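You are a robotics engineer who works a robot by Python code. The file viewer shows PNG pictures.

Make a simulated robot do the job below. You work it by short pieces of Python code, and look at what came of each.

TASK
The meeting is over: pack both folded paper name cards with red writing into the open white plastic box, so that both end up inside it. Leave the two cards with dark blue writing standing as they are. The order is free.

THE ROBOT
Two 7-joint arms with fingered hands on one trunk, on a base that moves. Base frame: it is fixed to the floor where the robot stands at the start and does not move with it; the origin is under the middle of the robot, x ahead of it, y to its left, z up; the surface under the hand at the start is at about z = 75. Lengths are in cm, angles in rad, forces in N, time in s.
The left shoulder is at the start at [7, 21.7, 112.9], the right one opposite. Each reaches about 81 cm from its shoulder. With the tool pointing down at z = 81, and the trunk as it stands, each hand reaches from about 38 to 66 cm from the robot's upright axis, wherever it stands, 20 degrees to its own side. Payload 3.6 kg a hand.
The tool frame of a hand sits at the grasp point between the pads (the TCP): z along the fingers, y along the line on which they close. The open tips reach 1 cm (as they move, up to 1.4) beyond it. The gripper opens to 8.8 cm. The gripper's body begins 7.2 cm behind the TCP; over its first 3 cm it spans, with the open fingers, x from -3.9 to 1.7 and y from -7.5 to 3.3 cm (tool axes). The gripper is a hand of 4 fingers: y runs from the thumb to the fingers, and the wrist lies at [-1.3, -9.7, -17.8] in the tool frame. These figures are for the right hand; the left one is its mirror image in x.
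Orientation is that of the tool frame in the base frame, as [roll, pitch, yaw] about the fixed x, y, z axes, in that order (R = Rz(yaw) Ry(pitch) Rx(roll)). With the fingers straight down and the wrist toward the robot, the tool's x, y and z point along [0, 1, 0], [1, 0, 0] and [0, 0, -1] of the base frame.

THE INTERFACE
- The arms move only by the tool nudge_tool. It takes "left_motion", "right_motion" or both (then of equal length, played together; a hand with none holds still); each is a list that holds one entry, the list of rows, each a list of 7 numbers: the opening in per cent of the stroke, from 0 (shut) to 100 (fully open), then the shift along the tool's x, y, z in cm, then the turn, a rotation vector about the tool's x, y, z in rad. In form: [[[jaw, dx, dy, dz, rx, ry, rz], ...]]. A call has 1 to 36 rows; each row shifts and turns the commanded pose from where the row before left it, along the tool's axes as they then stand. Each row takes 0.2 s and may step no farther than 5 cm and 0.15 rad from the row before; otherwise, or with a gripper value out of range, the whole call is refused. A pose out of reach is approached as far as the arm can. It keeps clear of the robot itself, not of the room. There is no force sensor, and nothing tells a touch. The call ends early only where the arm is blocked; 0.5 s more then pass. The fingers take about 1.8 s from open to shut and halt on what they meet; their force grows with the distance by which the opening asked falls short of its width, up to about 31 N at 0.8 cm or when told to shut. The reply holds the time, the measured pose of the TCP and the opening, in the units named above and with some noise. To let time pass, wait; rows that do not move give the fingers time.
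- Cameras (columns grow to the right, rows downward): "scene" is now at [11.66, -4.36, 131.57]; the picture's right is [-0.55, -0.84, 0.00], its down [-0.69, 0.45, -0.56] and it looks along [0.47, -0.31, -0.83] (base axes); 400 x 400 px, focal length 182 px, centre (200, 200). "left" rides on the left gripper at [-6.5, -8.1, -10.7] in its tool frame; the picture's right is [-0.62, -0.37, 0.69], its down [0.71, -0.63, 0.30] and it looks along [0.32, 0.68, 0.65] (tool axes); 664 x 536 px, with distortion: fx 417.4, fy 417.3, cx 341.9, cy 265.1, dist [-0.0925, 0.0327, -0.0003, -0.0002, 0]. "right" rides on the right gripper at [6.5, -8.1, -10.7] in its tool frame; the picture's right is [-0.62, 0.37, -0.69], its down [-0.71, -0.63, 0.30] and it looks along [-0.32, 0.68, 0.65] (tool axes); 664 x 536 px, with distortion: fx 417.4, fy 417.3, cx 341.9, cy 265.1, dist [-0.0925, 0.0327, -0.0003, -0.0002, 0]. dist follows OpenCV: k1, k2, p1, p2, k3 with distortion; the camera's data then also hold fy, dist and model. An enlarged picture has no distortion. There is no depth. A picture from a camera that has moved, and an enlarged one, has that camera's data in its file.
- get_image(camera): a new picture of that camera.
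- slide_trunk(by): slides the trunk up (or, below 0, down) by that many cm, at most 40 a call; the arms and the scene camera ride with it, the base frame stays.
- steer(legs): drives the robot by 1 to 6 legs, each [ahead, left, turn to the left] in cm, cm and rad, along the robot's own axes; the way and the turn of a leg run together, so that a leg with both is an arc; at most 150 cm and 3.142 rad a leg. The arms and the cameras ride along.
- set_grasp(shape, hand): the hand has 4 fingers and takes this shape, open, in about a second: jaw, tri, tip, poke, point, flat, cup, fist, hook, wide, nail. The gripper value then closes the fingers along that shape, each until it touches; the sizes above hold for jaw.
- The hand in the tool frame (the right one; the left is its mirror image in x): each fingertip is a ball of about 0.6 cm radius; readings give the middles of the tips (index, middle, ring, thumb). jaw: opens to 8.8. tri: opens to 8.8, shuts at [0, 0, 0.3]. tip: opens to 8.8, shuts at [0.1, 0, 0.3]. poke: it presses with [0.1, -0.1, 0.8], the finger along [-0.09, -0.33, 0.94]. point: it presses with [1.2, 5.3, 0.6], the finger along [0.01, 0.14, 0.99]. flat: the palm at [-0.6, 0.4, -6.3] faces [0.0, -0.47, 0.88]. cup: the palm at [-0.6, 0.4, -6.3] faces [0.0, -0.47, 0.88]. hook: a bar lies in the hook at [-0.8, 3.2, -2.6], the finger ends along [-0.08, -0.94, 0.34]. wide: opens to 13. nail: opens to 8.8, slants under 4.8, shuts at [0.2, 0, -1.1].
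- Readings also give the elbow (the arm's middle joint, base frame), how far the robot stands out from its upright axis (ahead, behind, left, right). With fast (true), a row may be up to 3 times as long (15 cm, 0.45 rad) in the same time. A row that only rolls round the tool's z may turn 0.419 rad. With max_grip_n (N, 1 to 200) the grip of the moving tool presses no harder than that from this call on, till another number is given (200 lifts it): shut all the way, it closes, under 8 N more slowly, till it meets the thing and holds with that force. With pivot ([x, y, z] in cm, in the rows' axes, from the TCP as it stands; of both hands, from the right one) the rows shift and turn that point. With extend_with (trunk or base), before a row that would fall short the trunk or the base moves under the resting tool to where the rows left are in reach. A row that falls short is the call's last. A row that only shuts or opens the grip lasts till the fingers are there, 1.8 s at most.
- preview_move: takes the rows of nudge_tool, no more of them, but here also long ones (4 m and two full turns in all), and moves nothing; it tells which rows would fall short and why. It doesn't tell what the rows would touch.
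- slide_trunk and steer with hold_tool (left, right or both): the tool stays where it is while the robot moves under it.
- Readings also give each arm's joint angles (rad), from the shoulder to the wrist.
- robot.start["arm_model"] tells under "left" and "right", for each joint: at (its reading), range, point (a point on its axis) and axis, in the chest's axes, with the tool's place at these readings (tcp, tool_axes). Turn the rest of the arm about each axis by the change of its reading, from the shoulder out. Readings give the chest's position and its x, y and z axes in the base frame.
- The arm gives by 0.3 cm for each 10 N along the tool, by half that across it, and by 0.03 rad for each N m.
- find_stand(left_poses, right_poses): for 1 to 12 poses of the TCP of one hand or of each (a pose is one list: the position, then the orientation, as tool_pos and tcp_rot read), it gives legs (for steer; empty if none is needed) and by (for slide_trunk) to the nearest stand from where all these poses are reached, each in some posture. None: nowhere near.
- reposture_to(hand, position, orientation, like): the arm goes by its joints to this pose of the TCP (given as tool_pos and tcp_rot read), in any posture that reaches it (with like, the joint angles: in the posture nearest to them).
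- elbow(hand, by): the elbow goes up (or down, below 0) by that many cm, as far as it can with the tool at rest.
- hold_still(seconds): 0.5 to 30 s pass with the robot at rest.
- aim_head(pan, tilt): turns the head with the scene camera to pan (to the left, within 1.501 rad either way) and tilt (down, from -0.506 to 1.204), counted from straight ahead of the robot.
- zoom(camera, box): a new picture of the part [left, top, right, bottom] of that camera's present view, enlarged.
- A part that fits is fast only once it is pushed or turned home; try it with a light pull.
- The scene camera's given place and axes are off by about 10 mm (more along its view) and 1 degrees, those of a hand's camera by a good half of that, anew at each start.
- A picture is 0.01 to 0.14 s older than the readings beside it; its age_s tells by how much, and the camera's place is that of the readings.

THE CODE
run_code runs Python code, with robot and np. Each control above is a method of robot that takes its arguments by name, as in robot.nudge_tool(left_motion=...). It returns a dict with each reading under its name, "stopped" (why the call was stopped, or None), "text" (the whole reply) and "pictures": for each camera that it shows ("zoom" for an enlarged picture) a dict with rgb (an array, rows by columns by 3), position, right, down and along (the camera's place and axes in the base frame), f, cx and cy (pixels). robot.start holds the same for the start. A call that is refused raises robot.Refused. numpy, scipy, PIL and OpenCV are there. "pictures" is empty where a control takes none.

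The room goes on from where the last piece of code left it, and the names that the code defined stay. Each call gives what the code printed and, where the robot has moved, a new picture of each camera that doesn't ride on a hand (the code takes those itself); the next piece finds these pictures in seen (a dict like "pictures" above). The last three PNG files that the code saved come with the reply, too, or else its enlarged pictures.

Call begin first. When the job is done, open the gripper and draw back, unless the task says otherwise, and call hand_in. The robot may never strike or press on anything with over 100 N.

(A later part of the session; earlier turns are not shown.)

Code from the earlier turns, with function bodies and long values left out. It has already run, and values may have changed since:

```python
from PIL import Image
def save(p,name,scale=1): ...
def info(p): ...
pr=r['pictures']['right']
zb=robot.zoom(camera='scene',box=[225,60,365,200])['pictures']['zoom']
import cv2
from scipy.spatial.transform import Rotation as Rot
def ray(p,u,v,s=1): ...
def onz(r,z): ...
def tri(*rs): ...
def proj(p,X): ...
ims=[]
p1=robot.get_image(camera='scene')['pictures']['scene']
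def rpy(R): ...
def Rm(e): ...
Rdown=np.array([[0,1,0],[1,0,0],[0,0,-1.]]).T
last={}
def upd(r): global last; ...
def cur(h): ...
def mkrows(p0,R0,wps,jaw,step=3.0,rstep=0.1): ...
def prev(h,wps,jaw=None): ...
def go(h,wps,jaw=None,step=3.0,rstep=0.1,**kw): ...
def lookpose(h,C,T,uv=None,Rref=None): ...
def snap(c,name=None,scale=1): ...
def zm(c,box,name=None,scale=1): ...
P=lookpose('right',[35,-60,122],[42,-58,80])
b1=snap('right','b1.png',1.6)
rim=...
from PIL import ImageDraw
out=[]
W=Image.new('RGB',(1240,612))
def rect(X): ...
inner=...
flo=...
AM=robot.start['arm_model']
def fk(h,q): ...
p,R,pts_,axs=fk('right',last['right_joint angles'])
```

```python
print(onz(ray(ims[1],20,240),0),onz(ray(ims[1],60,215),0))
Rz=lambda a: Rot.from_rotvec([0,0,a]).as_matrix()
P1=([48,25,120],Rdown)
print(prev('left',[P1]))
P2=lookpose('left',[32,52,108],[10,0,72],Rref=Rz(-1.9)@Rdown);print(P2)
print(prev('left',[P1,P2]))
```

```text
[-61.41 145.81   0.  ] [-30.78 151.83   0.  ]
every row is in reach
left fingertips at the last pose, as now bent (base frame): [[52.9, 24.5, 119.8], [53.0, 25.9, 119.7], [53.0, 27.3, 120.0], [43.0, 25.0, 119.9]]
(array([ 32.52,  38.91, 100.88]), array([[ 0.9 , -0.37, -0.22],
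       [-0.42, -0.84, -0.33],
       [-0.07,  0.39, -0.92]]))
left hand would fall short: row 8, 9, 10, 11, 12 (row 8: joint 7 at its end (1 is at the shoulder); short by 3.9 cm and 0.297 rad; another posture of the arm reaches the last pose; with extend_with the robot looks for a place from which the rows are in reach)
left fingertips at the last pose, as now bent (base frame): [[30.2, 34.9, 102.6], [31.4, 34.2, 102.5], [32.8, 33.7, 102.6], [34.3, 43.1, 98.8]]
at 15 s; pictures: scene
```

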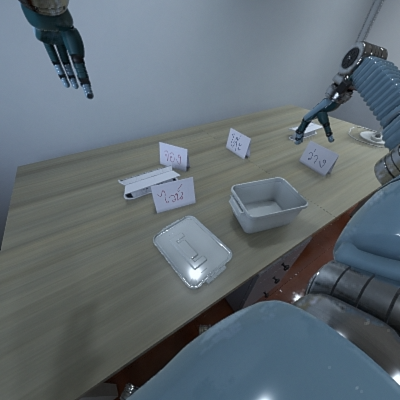

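```python
r=go('left',[P1])
P2=lookpose('left',[25,62,118],[10,0,72],Rref=Rz(-1.9)@Rdown);print(P2)
print(prev('left',[P2]))
```

```text
left at [ 47.9   24.9  120.02] err [-0.1  -0.1   0.02] rot err 0.002 w 8.76 elbow [19.03, 45.61, 120.33] q [2.077, 1.141, -1.377, 1.885, -1.606, 1.651, -2.405] chest [0.04, -0.01, 112.85]
(array([ 27.57,  49.24, 110.73]), array([[ 0.94, -0.32, -0.09],
       [-0.33, -0.89, -0.32],
       [ 0.02,  0.33, -0.94]]))
left hand would fall short: row 2, 3, 4, 5, 6, 7 (row 2: joint 7 at its end (1 is at the shoulder); short by 1.7 cm and 0.087 rad; the last pose is in reach with the trunk moved by 5.0 cm; with extend_with the robot looks for a place from which the rows are in reach)
left fingertips at the last pose, as now bent (base frame): [[25.6, 45.0, 112.1], [26.9, 44.5, 112.1], [28.2, 44.1, 112.4], [29.2, 53.7, 109.0]]
at 18 s; pictures: scene
```

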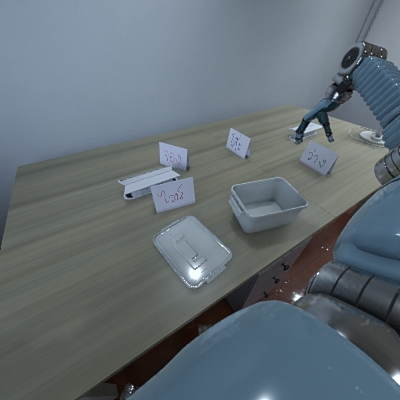

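```python
for C in ([25,-62,120],[30,-58,118],[35,-55,118]):
  for a in (1.6,2.0):
    P2=lookpose('right',C,[10,0,72],Rref=Rz(a)@Rdown);print(C,a,P2[0])
    print(prev('right',[P2]))
```

```text
[25, -62, 120] 1.6 [ 27.95 -50.05 111.59]
right hand would fall short: row 5, 6 (row 5: joint 5, 6 at its end (1 is at the shoulder); short by 1.0 cm and 0.105 rad; the last pose is in reach with the trunk moved by 5.0 cm; with extend_with the robot looks for a place from which the rows are in reach)
right fingertips at the last pose, as now bent (base frame): [[26.6, -45.5, 113.2], [27.9, -45.1, 112.9], [29.3, -44.9, 112.9], [28.5, -54.7, 110.0]]
[25, -62, 120] 2.0 [ 27.52 -49.13 112.91]
right hand would fall short: row 6, 7 (row 6: joint 5, 6 at its end (1 is at the shoulder); short by 1.4 cm and 0.157 rad; the last pose is in reach with the trunk moved by 5.0 cm; with extend_with the robot looks for a place from which the rows are in reach)
right fingertips at the last pose, as now bent (base frame): [[25.0, -45.0, 114.3], [26.3, -44.4, 114.4], [27.6, -43.9, 114.8], [29.2, -53.5, 111.4]]
[30, -58, 118] 1.6 [ 31.86 -46.04 109.29]
right hand would fall short: row 7 (row 7: joint 5, 6 at its end (1 is at the shoulder); short by 2.3 cm and 0.209 rad; the last pose is in reach with the trunk moved by 5.0 cm; with extend_with the robot looks for a place from which the rows are in reach)
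right fingertips at the last pose, as now bent (base frame): [[30.3, -41.6, 110.8], [31.6, -41.1, 110.5], [33.0, -40.8, 110.5], [32.5, -50.7, 107.7]]
[30, -58, 118] 2.0 [ 31.45 -45.12 110.62]
right hand would fall short: row 7 (row 7: joint 5, 6 at its end (1 is at the shoulder); short by 2.7 cm and 0.262 rad; the last pose is in reach with the trunk moved by 5.0 cm; with extend_with the robot looks for a place from which the rows are in reach)
right fingertips at the last pose, as now bent (base frame): [[28.8, -41.1, 112.1], [30.0, -40.4, 112.1], [31.3, -39.9, 112.4], [33.3, -49.4, 109.1]]
[35, -55, 118] 1.6 [ 35.8  -43.22 108.89]
right hand would fall short: row 7 (row 7: joint 5, 6 at its end (1 is at the shoulder); short by 2.2 cm and 0.209 rad; the last pose is in reach with the trunk moved by 5.0 cm; with extend_with the robot looks for a place from which the rows are in reach)
right fingertips at the last pose, as now bent (base frame): [[34.1, -38.8, 110.4], [35.3, -38.3, 110.0], [36.7, -37.9, 109.9], [36.6, -47.9, 107.4]]
[35, -55, 118] 2.0 [ 35.41 -42.28 110.23]
right hand would fall short: row 7 (row 7: joint 5, 6 at its end (1 is at the shoulder); short by 2.7 cm and 0.262 rad; the last pose is in reach with the trunk moved by 5.0 cm; with extend_with the robot looks for a place from which the rows are in reach)
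right fingertips at the last pose, as now bent (base frame): [[32.6, -38.4, 111.7], [33.8, -37.6, 111.6], [35.1, -37.0, 111.8], [37.4, -46.5, 108.7]]
at 18 s; pictures: scene
```

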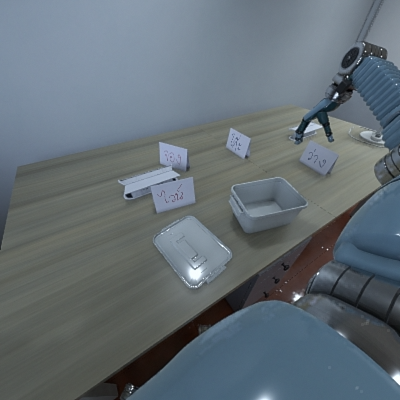

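```python
upd(robot.slide_trunk(by=8))
P2=lookpose('right',[27,-64,120],[10,0,72],Rref=Rz(1.5)@Rdown)
t=prev('right',[P2]);print(t)
if 'every row' in t:
    go('right',[P2])
    c1=snap('right','c1.png',1.6)
```

```text
right hand would fall short: row 6 (row 6: joint 5, 6 at its end (1 is at the shoulder); short by 2.0 cm and 0.227 rad; the last pose is in reach with the trunk moved by 5.0 cm; with extend_with the robot looks for a place from which the rows are in reach)
right fingertips at the last pose, as now bent (base frame): [[28.7, -47.6, 112.9], [30.0, -47.2, 112.5], [31.4, -47.1, 112.5], [30.1, -56.9, 109.6]]
at 19 s; pictures: scene
```

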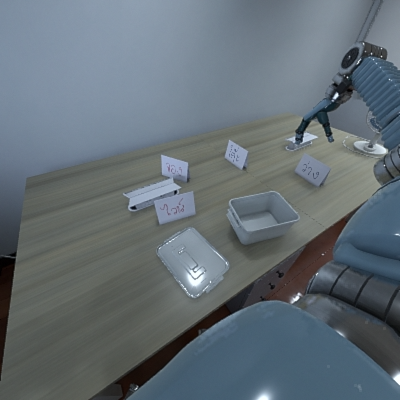

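```python
def chest(): return np.array(last['chest position'],float),np.array(last['chest axes'],float).T
def ik(h,p,R,q0,ch=None,it=120,center=0.02):
    cp,cR=ch if ch is not None else chest()
    pt=cR.T@(np.array(p)-cp);Rt=cR.T@R
    rg=np.array(AM[h]['range']);q=np.clip(np.array(q0,float),rg[:,0],rg[:,1]);mid=rg.mean(1);hw=(rg[:,1]-rg[:,0])/2
    for k in range(it):
        x,Rx,P,A=fk(h,q)
        e=np.r_[(pt-x)/30,Rot.from_matrix(Rt@Rx.T).as_rotvec()]
        J=np.vstack([np.cross(A,x-P).T/30,A.T])
        Jp=J.T@np.linalg.inv(J@J.T+1e-3*np.eye(6))
        dq=Jp@e
        if k<it-10: dq+=(np.eye(7)-np.linalg.pinv(J)@J)@(-center*10*((q-mid)/hw)**5)
        n=np.abs(dq).max()
        if n>0.3:dq*=0.3/n
        q=np.clip(q+dq,rg[:,0],rg[:,1])
    x,Rx,P,A=fk(h,q)
    err=np.linalg.norm(pt-x)+30*np.linalg.norm(Rot.from_matrix(Rt@Rx.T).as_rotvec())
    return q,err,np.minimum(q-rg[:,0],rg[:,1]-q).min(),cR@P[3]+cp
def ikall(h,p,R,ch=None,n=10):
    rg=np.array(AM[h]['range']);rs=np.random.RandomState(0);out=[]
    for i in range(n):
        q,e,m,el=ik(h,p,R,rs.uniform(rg[:,0],rg[:,1]),ch,it=80)
        if e<0.3 and not any(np.abs(q-o[0]).max()<0.4 for o in out): out.append((q,round(m,2),el))
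    return sorted(out,key=lambda o:-o[1])
print(last['right_joint angles'])
for o in ikall('right',*P2):print(o)
P3=lookpose('right',[30,-68,118],[12,0,65],uv=(150,130),Rref=Rz(1.0)@Rdown);print(P3)
print(prev('right',[P3]))
```

```text
[-0.607, 1.789, 0.878, 0.813, 1.74, -1.766, -0.559]
(array([ 35.01, -60.  , 106.46]), array([[-0.91,  0.29, -0.3 ],
       [ 0.25,  0.95,  0.18],
       [ 0.34,  0.09, -0.94]]))
right hand would fall short: row 5 (row 5: joint 5, 6 at its end (1 is at the shoulder); short by 1.0 cm and 0.122 rad; no clear posture reaches the last pose from here; it does with the base 10.0 cm ahead and 0.0 to the left; it does with the tool turned by [-0.227, -0.14, 0.052] rad about the base axes; with extend_with the robot looks for a place from which the rows are in reach)
right fingertips at the last pose, as now bent (base frame): [[35.9, -55.2, 106.8], [37.2, -55.4, 106.3], [38.5, -55.8, 106.1], [33.5, -64.8, 105.9]]
at 19 s; pictures: scene
```

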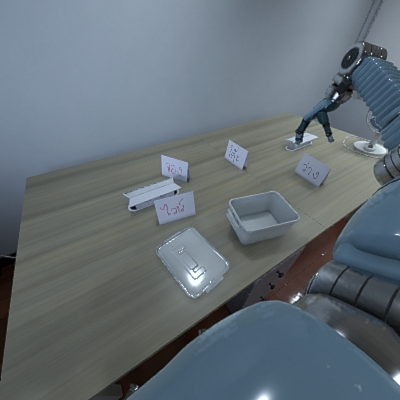

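```python
for pos,a in [([22,-50,110],1.7),([20,-48,108],1.6),([25,-45,108],1.5)]:
    P3=(pos,Rz(a)@Rdown)
    t=prev('right',[P3]);print(t)
    if 'every row' in t:
        go('right',[P3]);c1=snap('right','c1.png',1.6);break
```

```text
every row is in reach
right fingertips at the last pose, as now bent (base frame): [[20.8, -45.3, 109.7], [22.2, -45.0, 109.6], [23.6, -44.8, 109.9], [22.6, -55.0, 109.9]]
right at [ 21.77 -50.23 109.95] err [-0.23 -0.23 -0.05] rot err 0.005 w 8.75 elbow [-4.94, -45.7, 128.91] q [1.056, 2.203, -1.147, 1.792, 2.436, -1.803, -2.011] chest [0.05, 0.08, 120.99]
at 25 s; pictures: scene, c1.png
```

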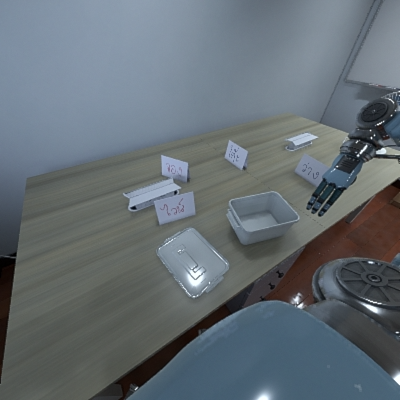

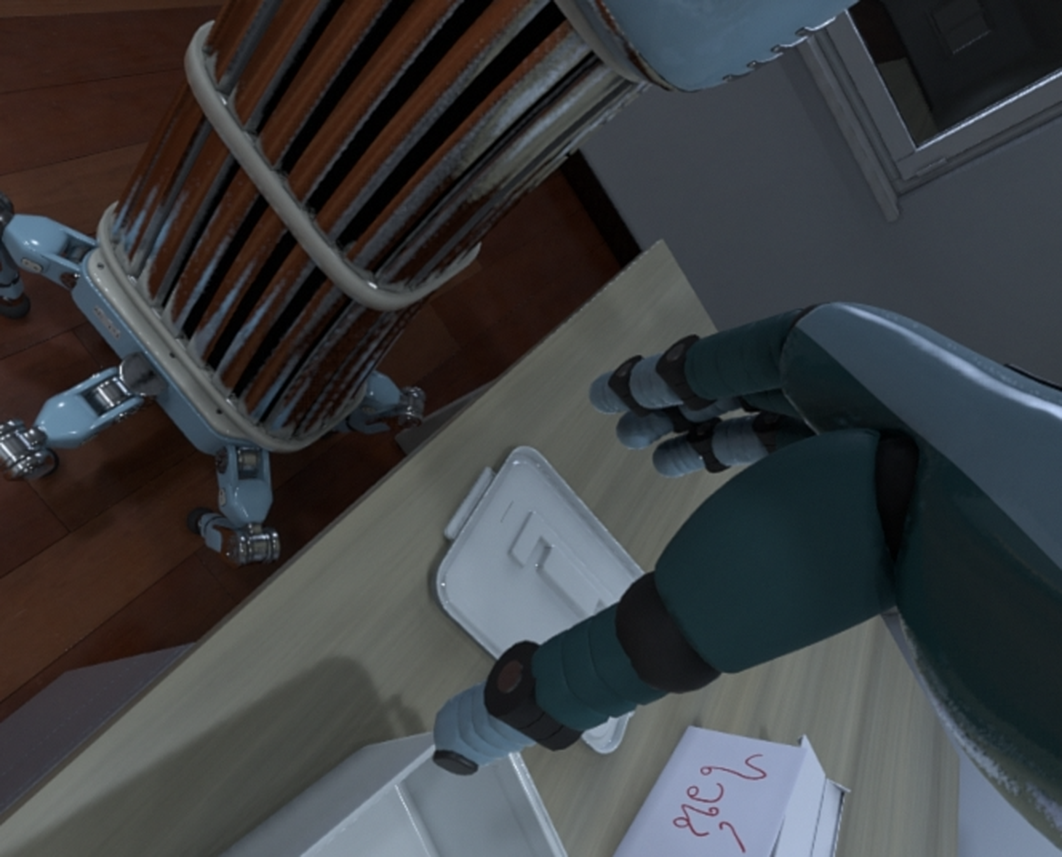

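```python
def ony(r,y): o,d=r; return o+d*(y-o[1])/d[1]
for n,uv in [('ring rear',(186,60)),('ring mid',(270,205)),('ring fr',(385,308)),('ring front',(440,285)),('ring far',(478,255))]:
    print(n,[onz(ray(c1,*uv,1.6),z) for z in (60,70,75,80)])
for n,uv in [('knee R mid',(22,448)),('knee RF',(257,545)),('knee LF',(412,405)),('knee RR',(3,212))]:
    print(n,[onz(ray(c1,*uv,1.6),z) for z in (20,25,30,35)])
for n,uv in [('foot RF',(196,525)),('foot RR',(12,310)),('foot Rmid',(45,470))]:
    print(n,onz(ray(c1,*uv,1.6),0))
print([onz(ray(p1,458,712,2),z) for z in (20,25,30,35)],[onz(ray(p1,290,760,2),z) for z in (20,25,30,35)])
print(tri(ray(p1,458,712,2),ray(c1,257,545,1.6)),tri(ray(p1,290,760,2),ray(c1,412,405,1.6)))
print([onz(ray(c1,*uv,1.6),75) for uv in [(661,240),(500,382),(205,638),(0,828)]])
print([ony(ray(c1,*uv,1.6),y) for uv in [(690,90),(800,45)] for y in (-10,0)])
print(tri(ray(p1,542,714,2),ray(c1,66,672,1.6)),onz(ray(c1,66,672,1.6),0),onz(ray(c1,200,642,1.6),0))
print(last['stands out'])
```

```text
ring rear [array([-21.36,  -5.34,  60.  ]), array([-15.11, -14.21,  70.  ]), array([-11.99, -18.64,  75.  ]), array([ -8.87, -23.08,  80.  ])]
ring mid [array([-3.43, -8.07, 60.  ]), array([ -0.15, -16.49,  70.  ]), array([  1.49, -20.7 ,  75.  ]), array([  3.13, -24.91,  80.  ])]
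ring fr [array([12.7, -3.4, 60. ]), array([ 13.32, -12.59,  70.  ]), array([ 13.63, -17.18,  75.  ]), array([ 13.94, -21.78,  80.  ])]
ring front [array([14.05,  6.82, 60.  ]), array([14.45, -4.06, 70.  ]), array([14.65, -9.5 , 75.  ]), array([ 14.85, -14.94,  80.  ])]
ring far [array([13.52, 16.91, 60.  ]), array([14.01,  4.37, 70.  ]), array([14.25, -1.9 , 75.  ]), array([14.49, -8.18, 80.  ])]
knee R mid [array([ -0.43, -31.85,  20.  ]), array([  0.41, -33.21,  25.  ]), array([  1.24, -34.56,  30.  ]), array([  2.08, -35.91,  35.  ])]
knee RF [array([ 28.84, -16.76,  20.  ]), array([ 28.23, -18.87,  25.  ]), array([ 27.61, -20.97,  30.  ]), array([ 26.99, -23.07,  35.  ])]
knee LF [array([28.24, 23.92, 20.  ]), array([27.65, 19.8 , 25.  ]), array([27.07, 15.67, 30.  ]), array([26.48, 11.54, 35.  ])]
knee RR [array([-29.48, -13.84,  20.  ]), array([-27.19, -16.09,  25.  ]), array([-24.91, -18.34,  30.  ]), array([-22.63, -20.58,  35.  ])]
foot RF [ 21.74 -14.17   0.  ]
foot RR [-23.32 -14.05   0.  ]
foot Rmid [  0.78 -26.11   0.  ]
[array([ 29.96, -19.22,  20.  ]), array([ 29.28, -18.46,  25.  ]), array([ 28.6 , -17.71,  30.  ]), array([ 27.92, -16.95,  35.  ])] [array([29.51, 20.3 , 20.  ]), array([28.85, 19.32, 25.  ]), array([28.19, 18.35, 30.  ]), array([27.53, 17.38, 35.  ])]
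(array([ 28.83, -18.56,  24.37]), [0.53, 0.53]) (array([28.14, 19.12, 25.92]), [0.59, 0.59])
[array([27.3 , 37.29, 75.  ]), array([ 25.78, -10.65,  75.  ]), array([ 24.28, -46.37,  75.  ]), array([ 24.16, -59.35,  75.  ])]
[array([ 14.08, -10.  , 105.17]), array([ 13.6 ,  -0.  , 102.03]), array([ 15.85, -10.  , 112.52]), array([ 15.72,   0.  , 110.88])]
(array([ 26.55, -43.38,   6.27]), [0.39, 0.39]) [ 26.69 -42.54   0.  ] [ 37.07 -26.46   0.  ]
[54.2, 32.6, 52.6, 65.2]
at 25 s; pictures: none, as the robot has not moved
```

```python
P=([45,-38,114],Rdown)
print(prev('right',[P]))
go('right',[P])
def frame(xdir,tilt_y=0.0,tilt_x=0.0):
    x=np.array([xdir[0],xdir[1],0.]);x/=np.linalg.norm(x);z=np.array([0,0,-1.]);y=np.cross(z,x)
    R=np.stack([x,y,z],1)
    return R@Rot.from_rotvec([tilt_x,0,0]).as_matrix()@Rot.from_rotvec([0,tilt_y,0]).as_matrix()
print(frame((0.884,0.468),0.785),frame((0.31,0.95),0,0.785))
for hd,xy in [(0.26,(4,-14)),(1.05,(4,-13))]:
  for cz in (105,113,125):
    ch=(np.array([xy[0],xy[1],cz]),Rz(hd))
    print('---',hd,cz)
    for n,p,R in [('A',[68,-29.7,86],frame((0.24,0.97))),('B45',[90,-45.7,86],frame((0.884,0.468),0.785)),('box0',[39,-55.7,86],frame((0.31,0.95))),('box45',[45,-57.7,83],frame((0.31,0.95),0,0.8))]:
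        o=ikall('right',p,R,ch,n=6)
        print(n,[(a[0].round(1).tolist(),a[1],a[2].round(0).tolist()) for a in o[:2]])
```

```text
every row is in reach
right fingertips at the last pose, as now bent (base frame): [[50.1, -37.4, 113.8], [50.2, -38.8, 113.7], [50.2, -40.2, 114.0], [40.2, -37.9, 113.9]]
right at [ 45.22 -37.72 113.89] err [ 0.22  0.28 -0.11] rot err 0.007 w 8.75 elbow [4.25, -42.49, 139.52] q [0.291, 2.34, -0.333, 2.096, 2.077, -0.644, 0.272] chest [0.05, 0.03, 120.93]
[[ 0.63  0.47  0.62]
 [ 0.33 -0.88  0.33]
 [ 0.71  0.   -0.71]] [[ 0.31  0.67 -0.67]
 [ 0.95 -0.22  0.22]
 [ 0.   -0.71 -0.71]]
--- 0.26 105
A [([1.5, 1.1, -1.5, 1.8, -2.2, 1.3, -1.9], np.float64(0.65), [36.0, -53.0, 104.0]), ([0.6, 0.5, -0.2, 1.8, 0.2, -1.7, 0.6], np.float64(0.28), [35.0, -42.0, 86.0])]
B45 [([1.5, 0.8, -1.7, 0.7, -2.2, 0.6, -1.2], np.float64(0.64), [42.0, -45.0, 103.0]), ([1.3, 0.8, -1.2, 0.7, 0.7, -0.7, 1.8], np.float64(0.64), [41.0, -45.0, 100.0])]
box0 [([-0.9, 0.4, 1.4, 2.5, -2.1, 1.4, -2.9], np.float64(0.0), [0.0, -50.0, 90.0]), ([2.5, 0.0, 1.9, 2.5, 1.9, 0.9, 1.0], np.float64(0.0), [33.0, -32.0, 127.0])]
box45 [([1.6, 0.0, 1.7, 1.7, 1.4, 1.5, 2.0], np.float64(0.41), [44.0, -29.0, 105.0]), ([0.9, 1.9, -1.2, 1.7, -1.3, 1.5, -2.8], np.float64(0.25), [19.0, -60.0, 110.0])]
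--- 0.26 113
A [([1.3, 1.1, -1.5, 1.7, -2.4, 1.2, -1.8], np.float64(0.51), [37.0, -52.0, 109.0]), ([0.4, 0.3, -0.0, 1.7, -0.0, -1.6, 0.5], np.float64(0.45), [31.0, -37.0, 89.0])]
B45 [([1.3, 0.6, -1.7, 0.3, -2.1, 0.4, -1.3], np.float64(0.31), [43.0, -40.0, 106.0]), ([1.2, 0.6, -1.3, 0.3, 0.8, -0.5, 1.8], np.float64(0.31), [42.0, -40.0, 106.0])]
box0 [([-0.6, 0.0, 1.1, 2.5, 0.7, -1.5, -0.1], np.float64(0.06), [4.0, -40.0, 89.0]), ([1.0, 2.5, -1.7, 2.5, -2.4, 0.4, -2.0], np.float64(0.05), [4.0, -56.0, 124.0])]
box45 [([1.5, 0.0, 1.8, 1.7, 1.6, 1.4, 2.0], np.float64(0.43), [44.0, -30.0, 109.0]), ([0.8, 1.8, -1.3, 1.7, -1.4, 1.3, -2.8], np.float64(0.24), [21.0, -60.0, 116.0])]
--- 0.26 125
A [([0.3, 0.3, -0.0, 1.5, -0.1, -1.2, 0.6], np.float64(0.66), [27.0, -37.0, 100.0]), ([1.1, 1.0, -1.6, 1.5, -2.5, 1.0, -1.7], np.float64(0.33), [38.0, -50.0, 117.0])]
B45 []
box0 [([1.1, -0.2, 2.1, 2.2, -0.2, -1.5, -1.7], np.float64(0.19), [39.0, -24.0, 111.0]), ([2.9, 1.0, 2.0, 2.2, -0.6, -0.7, 2.9], np.float64(0.11), [27.0, -56.0, 136.0])]
box45 [([1.3, 0.1, 2.0, 1.4, 1.6, 1.2, 2.1], np.float64(0.54), [43.0, -33.0, 117.0]), ([0.6, 1.6, -1.3, 1.4, -1.4, 1.0, -2.8], np.float64(0.2), [26.0, -59.0, 123.0])]
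--- 1.05 105
A [([1.3, 0.2, 1.6, 2.2, -0.8, -1.4, -1.0], np.float64(0.36), [46.0, 1.0, 98.0])]
B45 [([1.1, 0.9, 1.8, 1.1, -0.5, -0.9, 0.1], np.float64(0.8), [53.0, -18.0, 98.0]), ([0.2, 2.0, -1.6, 1.1, 1.9, 0.0, 2.0], np.float64(0.54), [48.0, -32.0, 114.0])]
box0 [([-0.7, -0.2, 2.3, 2.1, -2.0, 1.7, 2.7], np.float64(0.2), [14.0, -33.0, 85.0])]
box45 [([2.1, 1.3, 1.2, 1.4, 1.3, 1.4, 1.8], np.float64(0.59), [52.0, -29.0, 108.0])]
--- 1.05 113
A [([0.9, 0.1, 1.7, 2.1, -0.5, -1.4, -0.8], np.float64(0.41), [41.0, -2.0, 95.0]), ([0.8, 2.4, -1.6, 2.1, -2.3, 0.6, -1.4], np.float64(0.15), [38.0, -39.0, 126.0])]
B45 [([0.4, 0.8, 1.7, 1.0, -0.0, -0.8, 0.5], np.float64(0.83), [48.0, -23.0, 97.0]), ([0.2, 1.8, -1.6, 1.0, -0.8, -0.1, -1.6], np.float64(0.75), [50.0, -32.0, 117.0])]
box0 [([-0.5, -0.3, 2.3, 2.0, -2.1, 1.5, 2.6], np.float64(0.14), [14.0, -29.0, 90.0])]
box45 [([2.1, 1.4, 1.4, 1.4, 1.2, 1.2, 1.8], np.float64(0.79), [51.0, -31.0, 114.0])]
--- 1.05 125
A [([0.6, -0.0, 1.8, 1.9, -0.2, -1.2, -0.6], np.float64(0.37), [36.0, -6.0, 102.0]), ([1.1, 2.1, -2.0, 1.9, -2.7, 0.6, -1.2], np.float64(0.12), [42.0, -40.0, 130.0])]
B45 [([0.0, 1.2, -1.6, 0.2, 1.3, 0.1, 2.8], np.float64(0.18), [48.0, -30.0, 113.0]), ([-0.0, 1.0, 1.4, 0.2, 0.7, -0.3, 0.5], np.float64(0.16), [48.0, -30.0, 112.0])]
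box0 [([-0.6, 1.5, -1.9, 1.8, -0.8, -1.4, -2.3], np.float64(0.53), [48.0, -35.0, 122.0]), ([-0.4, -0.3, 2.2, 1.8, -2.2, 1.3, 2.4], np.float64(0.1), [15.0, -25.0, 100.0])]
box45 [([-0.5, 1.5, -1.9, 1.1, -2.0, -1.0, -1.2], np.float64(0.63), [48.0, -34.0, 121.0])]
at 29 s; pictures: scene
```

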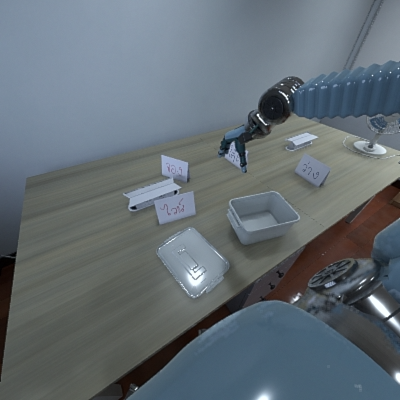

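```python
views=[]
def view(name=None,scale=1):
    upd(robot.hold_still(seconds=0.5))
    r=robot.get_image(camera='right');p=dict(r['pictures']['right'])
    p['tool']=cur('right');views.append(p)
    if name: save(p,name,scale)
    return p
view()
for C,T,a in [([38,-48,118],[60,-36,80],0.0),([45,-18,118],[64,-33,80],-0.5),([55,-45,118],[70,-32,80],0.5),([45,-35,122],[45,-52,80],-0.5)]:
    P=lookpose('right',C,T,Rref=Rz(a)@Rdown)
    t=prev('right',[P]);print(P[0],t[:200])
    if 'every row' in t and P[0][2]>100:
        go('right',[P]);view()
def grid(ps,name,nc=2):
    a=[p['rgb'] for p in ps]
    while len(a)%nc:a.append(a[0]*0)
    Image.fromarray(np.vstack([np.hstack(a[i:i+nc]) for i in range(0,len(a),nc)])).save(name)
grid(views,'g.png')
```

```text
[ 46.01 -49.8  105.56] every row is in reach
right fingertips at the last pose, as now bent (base frame): [[50.8, -48.5, 105.4], [51.1, -49.8, 104.9], [51.4, -51.2, 104.8], [41.2, -50.9, 105.8]]
right at [ 46.   -49.92 105.76] err [-0.01 -0.12  0.2 ] rot err 0.008 w 8.75 elbow [7.51, -49.4, 125.79] q [0.449, 1.787, -0.586, 1.511, 2.285, -1.002, -0.454] chest [-0.07, 0.14, 120.93]
[ 48.36 -27.65 107.14] every row is in reach
right fingertips at the last pose, as now bent (base frame): [[53.0, -29.6, 106.9], [52.4, -30.9, 106.8], [51.7, -32.1, 107.1], [44.1, -25.1, 107.4]]
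right at [ 48.58 -27.51 107.28] err [0.22 0.14 0.14] rot err 0.002 w 8.75 elbow [15.94, -39.4, 140.24] q [-0.3, 2.424, 0.248, 2.164, 1.496, -0.929, 1.583] chest [0.01, -0.03, 120.82]
[ 63.26 -45.34 105.59] right hand would fall short: row 4 (row 4: joint 1, 5 at its end (1 is at the shoulder); short by 1.3 cm and 0.052 rad; no clear posture reaches the last pose from here; it does with the base 10.0 cm 
[ 42.28 -44.8  111.09] every row is in reach
right fingertips at the last pose, as now bent (base frame): [[45.8, -47.5, 109.1], [45.0, -48.7, 109.3], [44.3, -49.8, 109.9], [38.7, -41.7, 112.8]]
right at [ 41.99 -44.98 111.09] err [-0.29 -0.18 -0.  ] rot err 0.003 w 8.75 elbow [10.68, -44.46, 136.43] q [-0.047, 2.175, -0.028, 1.838, 1.77, -1.365, 0.89] chest [-0.21, 0.11, 120.87]
at 37 s; pictures: scene, g.png
```

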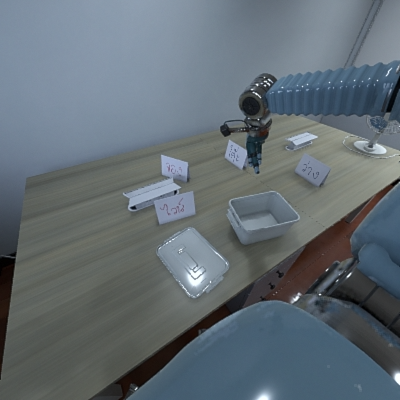

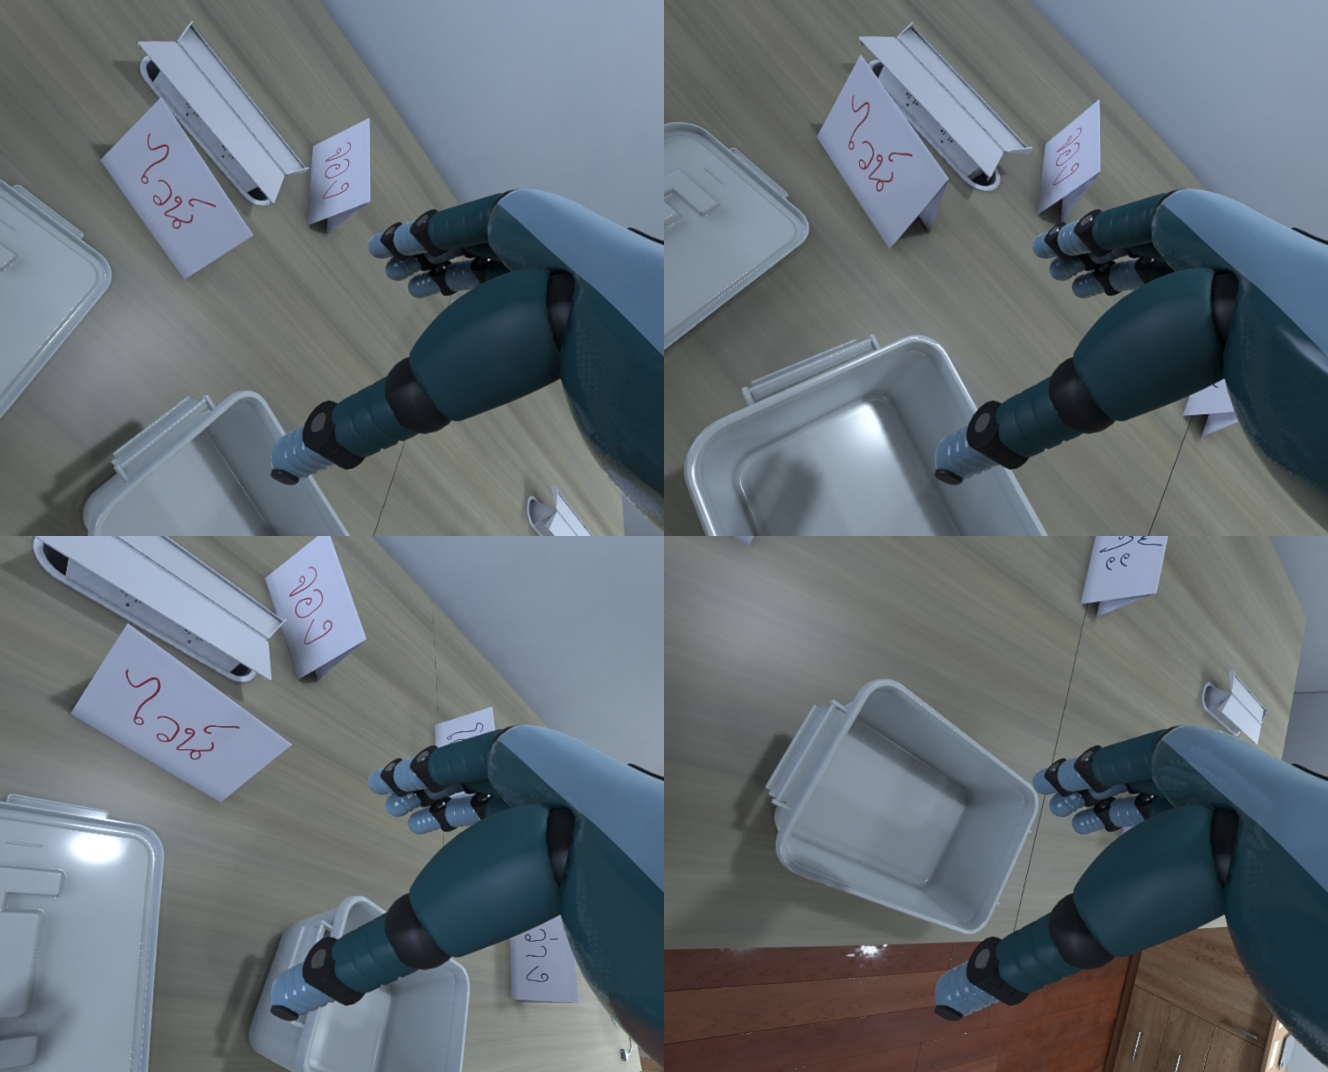

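```python
from scipy.optimize import least_squares
V={'v0':views[0],'v1':views[1],'v2':views[2],'v3':views[3],'pr':pr,'b1':b1,'c1':c1}
s=lambda u,v:((u+.5)/1.6-.5,(v+.5)/1.6-.5)
OBS={'A_TL':{'v0':(162,98),'v1':(199,56),'v2':(129,89)},
'A_TR':{'v0':(253,235),'v1':(284,178),'v2':(292,208),'pr':(307,128)},
'A_BL':{'v0':(101,161),'v1':(153,137),'v2':(72,177),'pr':(164,68),'c1':s(690,727)},
'A_BR':{'v0':(187,279),'v1':(227,248),'v2':(221,266),'pr':(238,181)},
'B_TL':{'v0':(369,118),'v1':(436,100),'pr':(399,58)},
'B_TR':{'v0':(370,202),'v1':(436,171),'v2':(367,103),'pr':(403,126)},
'B_BL':{'v0':(314,144),'v1':(382,146),'v2':(266,41)},
'B_BR':{'v0':(309,224),'v1':(374,213),'v2':(300,142),'pr':(342,155)},
'B_bBR':{'v0':(327,232),'v2':(316,146),'pr':(359,166)},
'L1':{'v0':(114,464),'v1':(79,389),'v3':(106,263),'pr':(194,298),'b1':s(107,138)},
'L2':{'v0':(206,396),'v1':(208,336),'v3':(169,165),'pr':(275,257),'b1':s(287,89)},
'K1':{'v0':(139,43),'v1':(196,38)},'K2':{'v0':(192,22),'v1':(248,22)},'K3':{'v0':(308,169),'v1':(367,149),'v2':(286,85)},
'C_TR':{'v3':(493,58),'b1':s(935,302)},'C_TL':{'v2':(492,171),'b1':s(1013,187)},'C_BL':{'v2':(435,186),'b1':s(887,215)}}
def corr(p,x):
    A=np.stack([p['right'],p['down'],p['along']],1)
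    A2=A@Rot.from_rotvec(x[:3]).as_matrix()
    q=dict(p);q['position']=np.array(p['position'])+A@x[3:6];q['right'],q['down'],q['along']=A2.T
    return q
p=views[0];tp,tR=p['tool']
tips=np.array(last['right_fingertips']);print(proj(p,tp+tips@tR.T))
names=list(OBS)
X0=np.array([tri(*[ray(V[k],*uv) for k,uv in OBS[n].items()])[0] for n in names])
def res(z):
    x=z[:6];X=z[6:].reshape(-1,3);C={k:corr(v,x) for k,v in V.items()};o=[]
    for i,n in enumerate(names):
        for k,uv in OBS[n].items(): o+=list((proj(C[k],X[i])[0]-uv)/1.5)
    return np.r_[o,x[:3]/0.01,x[3:]/0.5]
z=np.r_[np.zeros(6),X0.ravel()];print(np.sqrt(np.mean(res(z)**2))*1.5)
sol=least_squares(res,z,loss='soft_l1');xc=sol.x[:6];print(np.sqrt(np.mean(sol.fun**2))*1.5,np.degrees(xc[:3]),xc[3:])
PT=dict(zip(names,sol.x[6:].reshape(-1,3)))
for n,a in zip(names,X0):print(n,PT[n],a)
print(np.sqrt(np.diag(np.linalg.inv(sol.jac.T@sol.jac)))[:12]*[57,57,57,1,1,1,1,1,1,1,1,1])
im=Image.fromarray(p['rgb']).resize((664*3,536*3),Image.LANCZOS);d=ImageDraw.Draw(im)
for pp,col in [(p,'red'),(corr(p,xc),'lime')]:
    for t in tips:
        X=tp+tR@t;u,v=(proj(pp,X)[0]+.5)*3;rr=0.6*417/np.linalg.norm(X-pp['position'])*3
        d.ellipse([u-rr,v-rr,u+rr,v+rr],outline=col)
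im.crop((700,600,1500,1500)).save('tips.png')
```

```text
[[356.8  248.69]
 [375.03 271.6 ]
 [398.68 293.65]
 [251.44 478.57]]
1.7676422639000484
0.8581402247612111 [-0.36 -0.07  0.01] [-0.38 -0.06 -0.98]
A_TL [ 70.7  -20.47  87.85] [ 70.88 -21.16  88.22]
A_TR [ 66.79 -37.81  88.07] [ 67.05 -38.17  88.41]
A_BL [ 67.51 -19.76  75.39] [ 67.12 -20.37  76.51]
A_BR [ 63.89 -37.31  75.43] [ 64.25 -37.69  76.04]
B_TL [104.7  -39.79  87.88] [105.   -39.97  88.09]
B_TR [ 88.53 -48.22  88.22] [ 88.37 -48.29  88.67]
B_BL [104.14 -37.87  74.96] [103.75 -38.06  75.72]
B_BR [ 87.63 -46.28  75.74] [ 87.55 -46.39  76.41]
B_bBR [ 90.1  -50.24  75.14] [ 89.76 -50.14  76.09]
L1 [ 41.26 -41.72  85.3 ] [ 41.93 -42.23  85.57]
L2 [ 50.29 -44.89  86.19] [ 50.77 -45.33  86.5 ]
K1 [ 80.61 -11.17  80.91] [ 81.1  -11.67  81.09]
K2 [ 89.78 -11.91  82.64] [ 90.19 -12.38  82.84]
K3 [ 89.31 -38.69  82.09] [ 89.12 -38.94  82.7 ]
C_TR [ 79.31 -85.25  88.24] [ 78.91 -84.87  88.61]
C_TL [ 97.84 -86.03  87.95] [ 97.96 -85.96  88.05]
C_BL [ 98.64 -84.02  74.94] [ 98.8  -83.88  75.33]
[0.23 0.29 0.18 0.33 0.24 0.18 0.25 0.18 0.33 0.22 0.18 0.33]
at 37 s; pictures: tips.png
```

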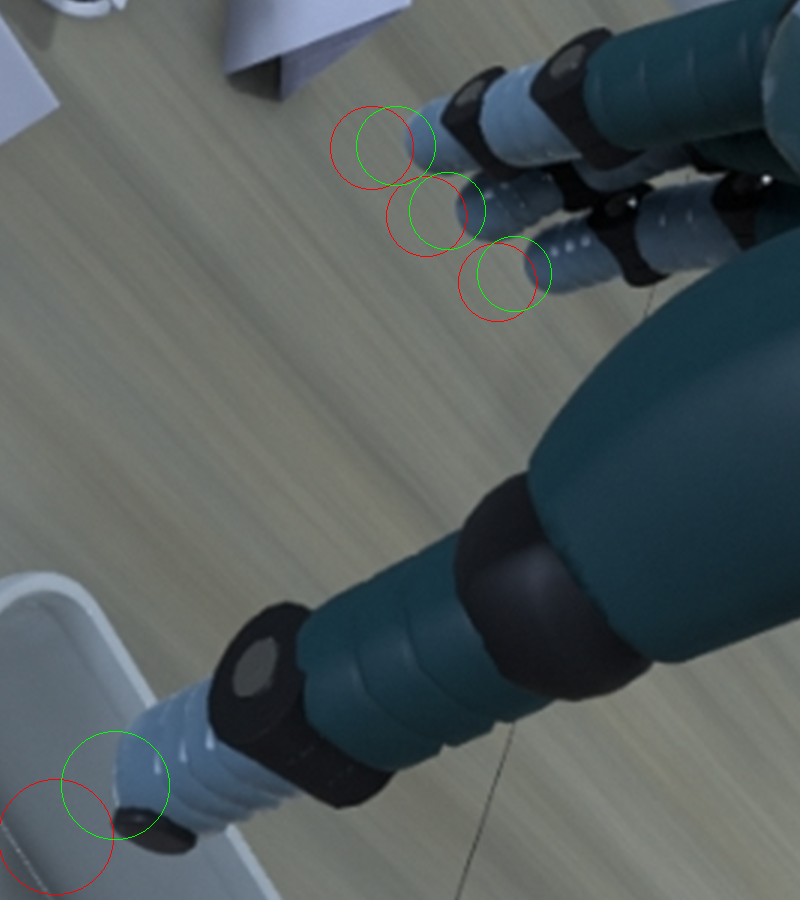

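```python
tipuv=(np.array([[443,140],[492,205],[560,260],[165,770]])+[700,600])/3-.5
def res2(z,wt):
    x=z[:6];X=dict(zip(names,z[6:].reshape(-1,3)))
    bot=np.array([X[n][2] for n in ('A_BL','A_BR','B_BL','B_BR','B_bBR','C_BL')]);top=np.array([X[n][2] for n in ('A_TL','A_TR','B_TL','B_TR','C_TR','C_TL')])
    return np.r_[res(z),((proj(corr(views[0],x),tp+tips@tR.T)-tipuv)*wt).ravel(),(bot-bot.mean())/0.1,(top-top.mean())/0.1,(X['L1'][2]-X['L2'][2])/0.1]
for wt in (0,1/3):
    so=least_squares(res2,sol.x,loss='soft_l1',args=(wt,));x=so.x[:6]
    print(wt,np.sqrt(np.mean(res(so.x)**2))*1.5,np.degrees(x[:3]),x[3:],(proj(corr(views[0],x),tp+tips@tR.T)-tipuv).ravel())
    PT=dict(zip(names,so.x[6:].reshape(-1,3)))
    for n in names:print(' ',n,PT[n])
xc=x
```

```text
0 0.9876125339140693 [-0.33 -0.06  0.02] [-0.45 -0.02 -0.97] [-14.07   1.51 -13.36   1.58 -13.68   4.2  -14.     4.62]
  A_TL [ 70.57 -20.45  87.95]
  A_TR [ 66.8  -37.77  87.99]
  A_BL [ 67.5  -19.71  75.33]
  A_BR [ 63.9  -37.27  75.33]
  B_TL [104.43 -39.74  87.98]
  B_TR [ 88.77 -48.24  88.  ]
  B_BL [103.65 -37.7   75.32]
  B_BR [ 87.99 -46.33  75.34]
  B_bBR [ 89.83 -50.1   75.32]
  L1 [ 41.21 -41.67  85.69]
  L2 [ 50.36 -44.85  85.78]
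  K1 [ 80.55 -11.14  80.91]
  K2 [ 89.72 -11.88  82.64]
  K3 [ 89.3  -38.64  82.05]
  C_TR [ 79.52 -85.41  87.99]
  C_TL [ 97.75 -85.95  87.97]
  C_BL [ 98.1  -83.68  75.32]
0.3333333333333333 1.0390672044335132 [-0.21  0.1   0.08] [-1.    0.16 -0.85] [-2.95 -1.89 -2.5  -1.6  -2.93  1.16  2.67  1.63]
  A_TL [ 70.42 -20.25  87.61]
  A_TR [ 66.66 -37.57  87.64]
  A_BL [ 67.44 -19.54  74.95]
  A_BR [ 63.8  -37.07  74.96]
  B_TL [104.49 -39.57  87.64]
  B_TR [ 88.73 -48.07  87.65]
  B_BL [103.72 -37.55  74.95]
  B_BR [ 87.99 -46.18  74.97]
  B_bBR [ 89.87 -49.97  74.95]
  L1 [ 41.01 -41.45  85.33]
  L2 [ 50.16 -44.61  85.42]
  K1 [ 80.19 -11.11  80.82]
  K2 [ 89.33 -11.83  82.55]
  K3 [ 89.22 -38.44  81.73]
  C_TR [ 79.47 -85.37  87.64]
  C_TL [ 97.87 -85.96  87.63]
  C_BL [ 98.19 -83.66  74.95]
at 37 s; pictures: none, as the robot has not moved
```

```python
C={k:corr(v,xc) for k,v in V.items()}
print('A back BR',onz(ray(C['v1'],267,231),75),onz(ray(C['pr'],266,167),75))
# rim height by matching outlines between b1 and v3 / v1
rim3=[(215,143),(232,146),(300,194),(366,243),(374,260),(350,325),(326,388),(308,398),(215,368),(122,334),(112,312),(150,235),(196,153)]
for zz in (86,86.5,87,87.5):
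    print(zz,rect([onz(ray(C['b1'],*uv,1.6),zz) for uv in rim]),rect([onz(ray(C['v3'],*uv),zz) for uv in rim3]))
print('inner',rect([onz(ray(C['b1'],*uv,1.6),86.6) for uv in inner]))
print('floor',rect([onz(ray(C['b1'],*uv,1.6),75.3) for uv in flo]))
out=[]
for k in ('v3','v1','v0','pr'):
    p=C[k];im=Image.fromarray(p['rgb']).resize((1328,1072),Image.LANCZOS);d=ImageDraw.Draw(im)
    for src,zz,col in [(rim,86.6,'red'),(flo,75.3,'lime')]:
        X=np.array([onz(ray(C['b1'],*uv,1.6),zz) for uv in src]);q=(proj(p,X)+.5)*2
        d.line([tuple(a) for a in q]+[tuple(q[0])],fill=col)
    out.append(im)
W=Image.new('RGB',(1400,1100));W.paste(out[0].crop((150,260,850,820)),(0,0));W.paste(out[1].crop((20,560,800,1072)),(620,0));W.paste(out[2].crop((100,600,800,1072)),(0,600));W.paste(out[3].crop((250,480,950,1072)),(700,520));W.save('o.png')
```

```text
A back BR [ 69.98 -38.17  75.  ] [ 69.88 -38.35  75.  ]
86 [ 41.55 -56.12  25.37  18.91  71.79] [ 41.37 -56.7   25.69  19.23  73.51]
86.5 [ 41.44 -56.16  25.03  18.65  71.79] [ 41.41 -56.38  25.34  18.96  73.51]
87 [ 41.34 -56.2   24.68  18.39  71.79] [ 41.45 -56.06  24.98  18.69  73.51]
87.5 [ 41.23 -56.25  24.33  18.13  71.79] [ 41.5  -55.74  24.62  18.43  73.51]
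inner [ 41.25 -56.1   23.85  17.61  71.9 ]
floor [ 41.4  -56.07  21.24  14.74  71.54]
at 37 s; pictures: o.png
```

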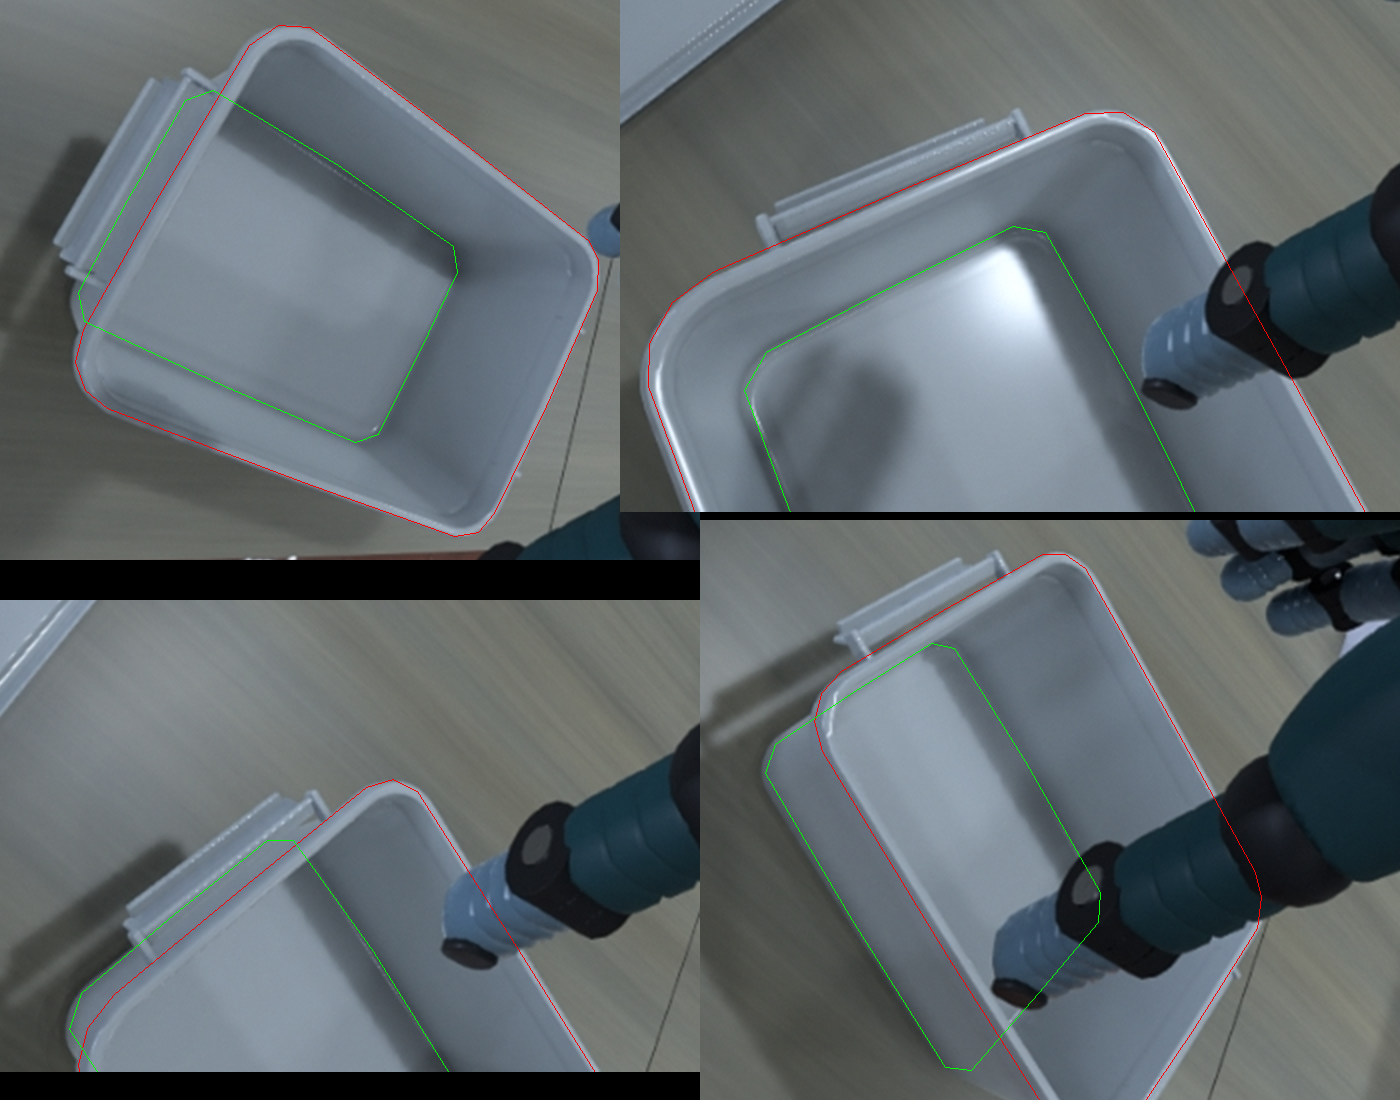

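```python
BC=np.array([41.35,-56.15,75.0]);el=np.array([np.cos(np.radians(72)),np.sin(np.radians(72)),0]);es=np.array([el[1],-el[0],0]);ez=np.array([0,0,1.])
Amid=(PT['A_TL']+PT['A_TR'])/2;Adir=PT['A_TL']-PT['A_TR'];Adir[2]=0;Adir/=np.linalg.norm(Adir)
RA=frame(Adir);gA=Amid+0.4*Adir-2.5*ez;print(gA,RA)
def boxpose(phi,sp,hp,b,hg,xo=0.4):
    # phi tilt; far bottom edge (pivot) at s=sp, height hp; b half base; hg TCP height over card base
    R=frame(el,0,phi)
    piv=BC+sp*es+hp*ez
    return piv+R@np.array([xo,-b,-hg]),R
hgA=gA[2]-75
path=[(gA+12*ez,RA),(gA,RA),(gA+17*ez,RA),boxpose(0,1.0,17,3.1,hgA),boxpose(0.35,-1.0,8,3.1,hgA),boxpose(0.66,-2.2,0.6,3.1,hgA)]
p,R=path[-1];path.append((p-8*R[:,2],R))
for p,R in path:print(p)
print(prev('right',path))
q=np.array(last['right_joint angles'])
for cz in (113,121,128):
  print(cz);q=np.array(last['right_joint angles'])
  for p,R in path:
    q,e,m,elb=ik('right',p,R,q,(np.array([0,0,cz]),np.eye(3)));print(q,round(e,2),round(m,2),elb)
```

```text
[ 68.63 -28.52  85.12] [[ 0.21  0.98  0.  ]
 [ 0.98 -0.21  0.  ]
 [ 0.    0.   -1.  ]]
[ 68.63 -28.52  97.12]
[ 68.63 -28.52  85.12]
[ 68.63 -28.52 102.12]
[ 39.48 -55.12 102.12]
[ 41.05 -55.63  93.57]
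[ 42.96 -56.25  85.5 ]
[ 47.62 -57.77  91.82]
right hand would fall short: row 5, 6, 7, 8, 9 (row 5: joint 1, 2 at its end (1 is at the shoulder); short by 0.5 cm and 0.0 rad; another posture of the arm reaches the last pose; with extend_with the robot looks for a place from which the rows are in reach)
right fingertips at the last pose, as now bent (base frame): [[51.2, -58.4, 88.7], [50.8, -59.8, 88.5], [50.5, -61.1, 88.8], [43.7, -56.5, 94.8]]
113
[-1.06  2.51  0.76  1.24  1.65 -0.78  0.83] 0.0 0.05 [ 28.64 -36.41 122.63]
[-1.15  2.57  0.58  1.19  1.59 -0.51  1.03] 8.44 0.0 [ 30.02 -35.49 120.57]
[-1.01  2.5   0.82  1.21  1.69 -0.88  0.76] 0.0 0.06 [ 27.96 -36.53 123.88]
[-0.43  1.06  1.02  1.91  1.12 -1.55  0.15] 0.0 0.46 [  3.61 -47.09 101.97]
[-0.37  1.29  0.63  1.6   1.26 -1.53  0.17] 0.0 0.48 [  7.   -48.82 106.46]
[-0.92  1.98  0.31  1.13  2.12 -1.14 -0.  ] 0.0 0.23 [ 18.12 -46.79 117.99]
[-1.11  2.15  0.5   0.77  2.24 -1.34 -0.13] 0.0 0.05 [ 22.68 -44.22 117.99]
121
[-1.15  2.57  0.64  1.22  1.61 -0.6   0.96] 1.83 0.0 [ 30.06 -35.36 128.7 ]
[-1.15  2.57  0.47  1.15  1.45 -0.36  1.26] 22.42 0.0 [ 29.96 -35.7  128.38]
[-1.1   2.53  0.73  1.24  1.62 -0.72  0.88] 0.0 0.04 [ 29.18 -36.17 129.73]
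[-0.41  0.87  0.89  1.94  0.98 -1.43  0.08] 0.0 0.57 [  2.23 -44.4  105.52]
[-0.35  1.2   0.46  1.57  1.18 -1.36  0.16] 0.0 0.64 [  6.42 -48.03 111.82]
[ 0.71  1.2  -0.83  1.    1.38 -1.36  0.02] 0.0 0.64 [ 16.41 -46.74 113.1 ]
[ 1.16  1.06 -1.14  0.68  1.39 -1.48 -0.1 ] 0.0 0.53 [ 22.08 -44.58 115.82]
128
[-1.15  2.57  0.53  1.18  1.56 -0.45  1.1 ] 13.61 0.0 [ 30.   -35.57 135.49]
[-1.15  2.57  0.41  1.12  1.14 -0.26  1.63] 34.86 0.0 [ 29.91 -35.84 135.27]
[-1.15  2.57  0.61  1.21  1.6  -0.55  0.99] 5.07 0.0 [ 30.04 -35.42 135.63]
[-0.13  2.31 -0.81  1.9   0.98  0.04  1.34] 0.0 0.26 [ 11.2  -43.71 144.6 ]
[-0.85  2.39 -0.46  1.49  0.25  0.35  2.36] 0.0 0.18 [ 23.21 -41.66 138.79]
[-1.15  2.34 -0.05  0.92 -0.1   0.78  2.72] 22.25 0.0 [ 25.64 -41.81 133.1 ]
[-1.15  2.37 -0.04  0.72 -0.12  1.    2.75] 19.39 0.0 [ 26.21 -41.19 133.36]
at 37 s; pictures: scene
```

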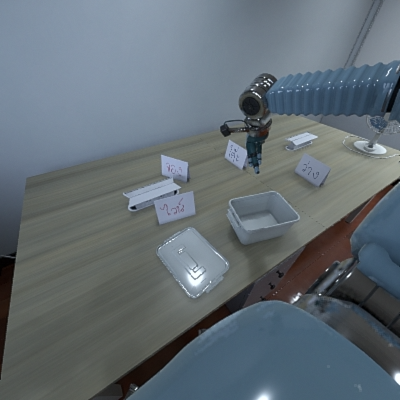

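```python
Pp=([58,-30,108],RA)
q,e,m,elb=ik('right',*Pp,[1.0,0.9,-1.0,1.3,0.9,-1.2,1.0]);print(q,e,m,elb)
q1=q.copy()
for p,R in path:
    q1,e,m,elb=ik('right',p,R,q1);print(q1,round(e,2),round(m,2),elb)
r=upd(robot.reposture_to(hand='right',position=[float(a) for a in Pp[0]],orientation=[float(a) for a in rpy(RA)],like=[float(a) for a in q]))
print(r['stopped'],last['right_tool_pos'],last['right_joint angles'],last['right_elbow'],last['chest position'])
print(prev('right',path))
```

```text
[ 1.4   1.13 -1.23  1.78  1.06 -1.34  0.86] 3.411323639069799e-14 0.6690797733505576 [ 21.04 -45.58 119.43]
[ 1.22  0.73 -1.17  1.21  0.86 -1.11  0.72] 0.0 0.9 [ 28.23 -38.18 114.16]
[ 0.98  0.6  -1.07  1.01  0.69 -0.9   0.7 ] 0.0 0.97 [ 27.86 -35.16 108.57]
[ 1.29  0.74 -1.13  1.23  0.89 -1.21  0.68] 0.0 0.8 [ 28.55 -38.33 115.78]
[ 1.1   2.03 -1.29  1.93  1.51 -0.75  0.33] 0.0 0.54 [ -1.47 -47.76 126.01]
[ 0.82  1.69 -1.1   1.57  1.59 -1.    0.23] 0.0 0.88 [  7.24 -49.48 122.26]
[ 0.85  1.22 -1.05  0.98  1.47 -1.32  0.03] 0.0 0.68 [ 16.66 -46.85 114.16]
[ 1.19  1.05 -1.18  0.66  1.41 -1.47 -0.1 ] 0.0 0.53 [ 22.23 -44.33 115.88]
None [58.03, -30.0, 107.99] [1.318, 1.124, -1.14, 1.796, 1.021, -1.358, 0.855] [21.45, -45.63, 118.81] [-0.03, -0.02, 121.23]
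every row is in reach
right fingertips at the last pose, as now bent (base frame): [[51.3, -58.4, 88.6], [50.9, -59.8, 88.5], [50.6, -61.2, 88.7], [43.8, -56.5, 94.8]]
at 40 s; pictures: scene
```

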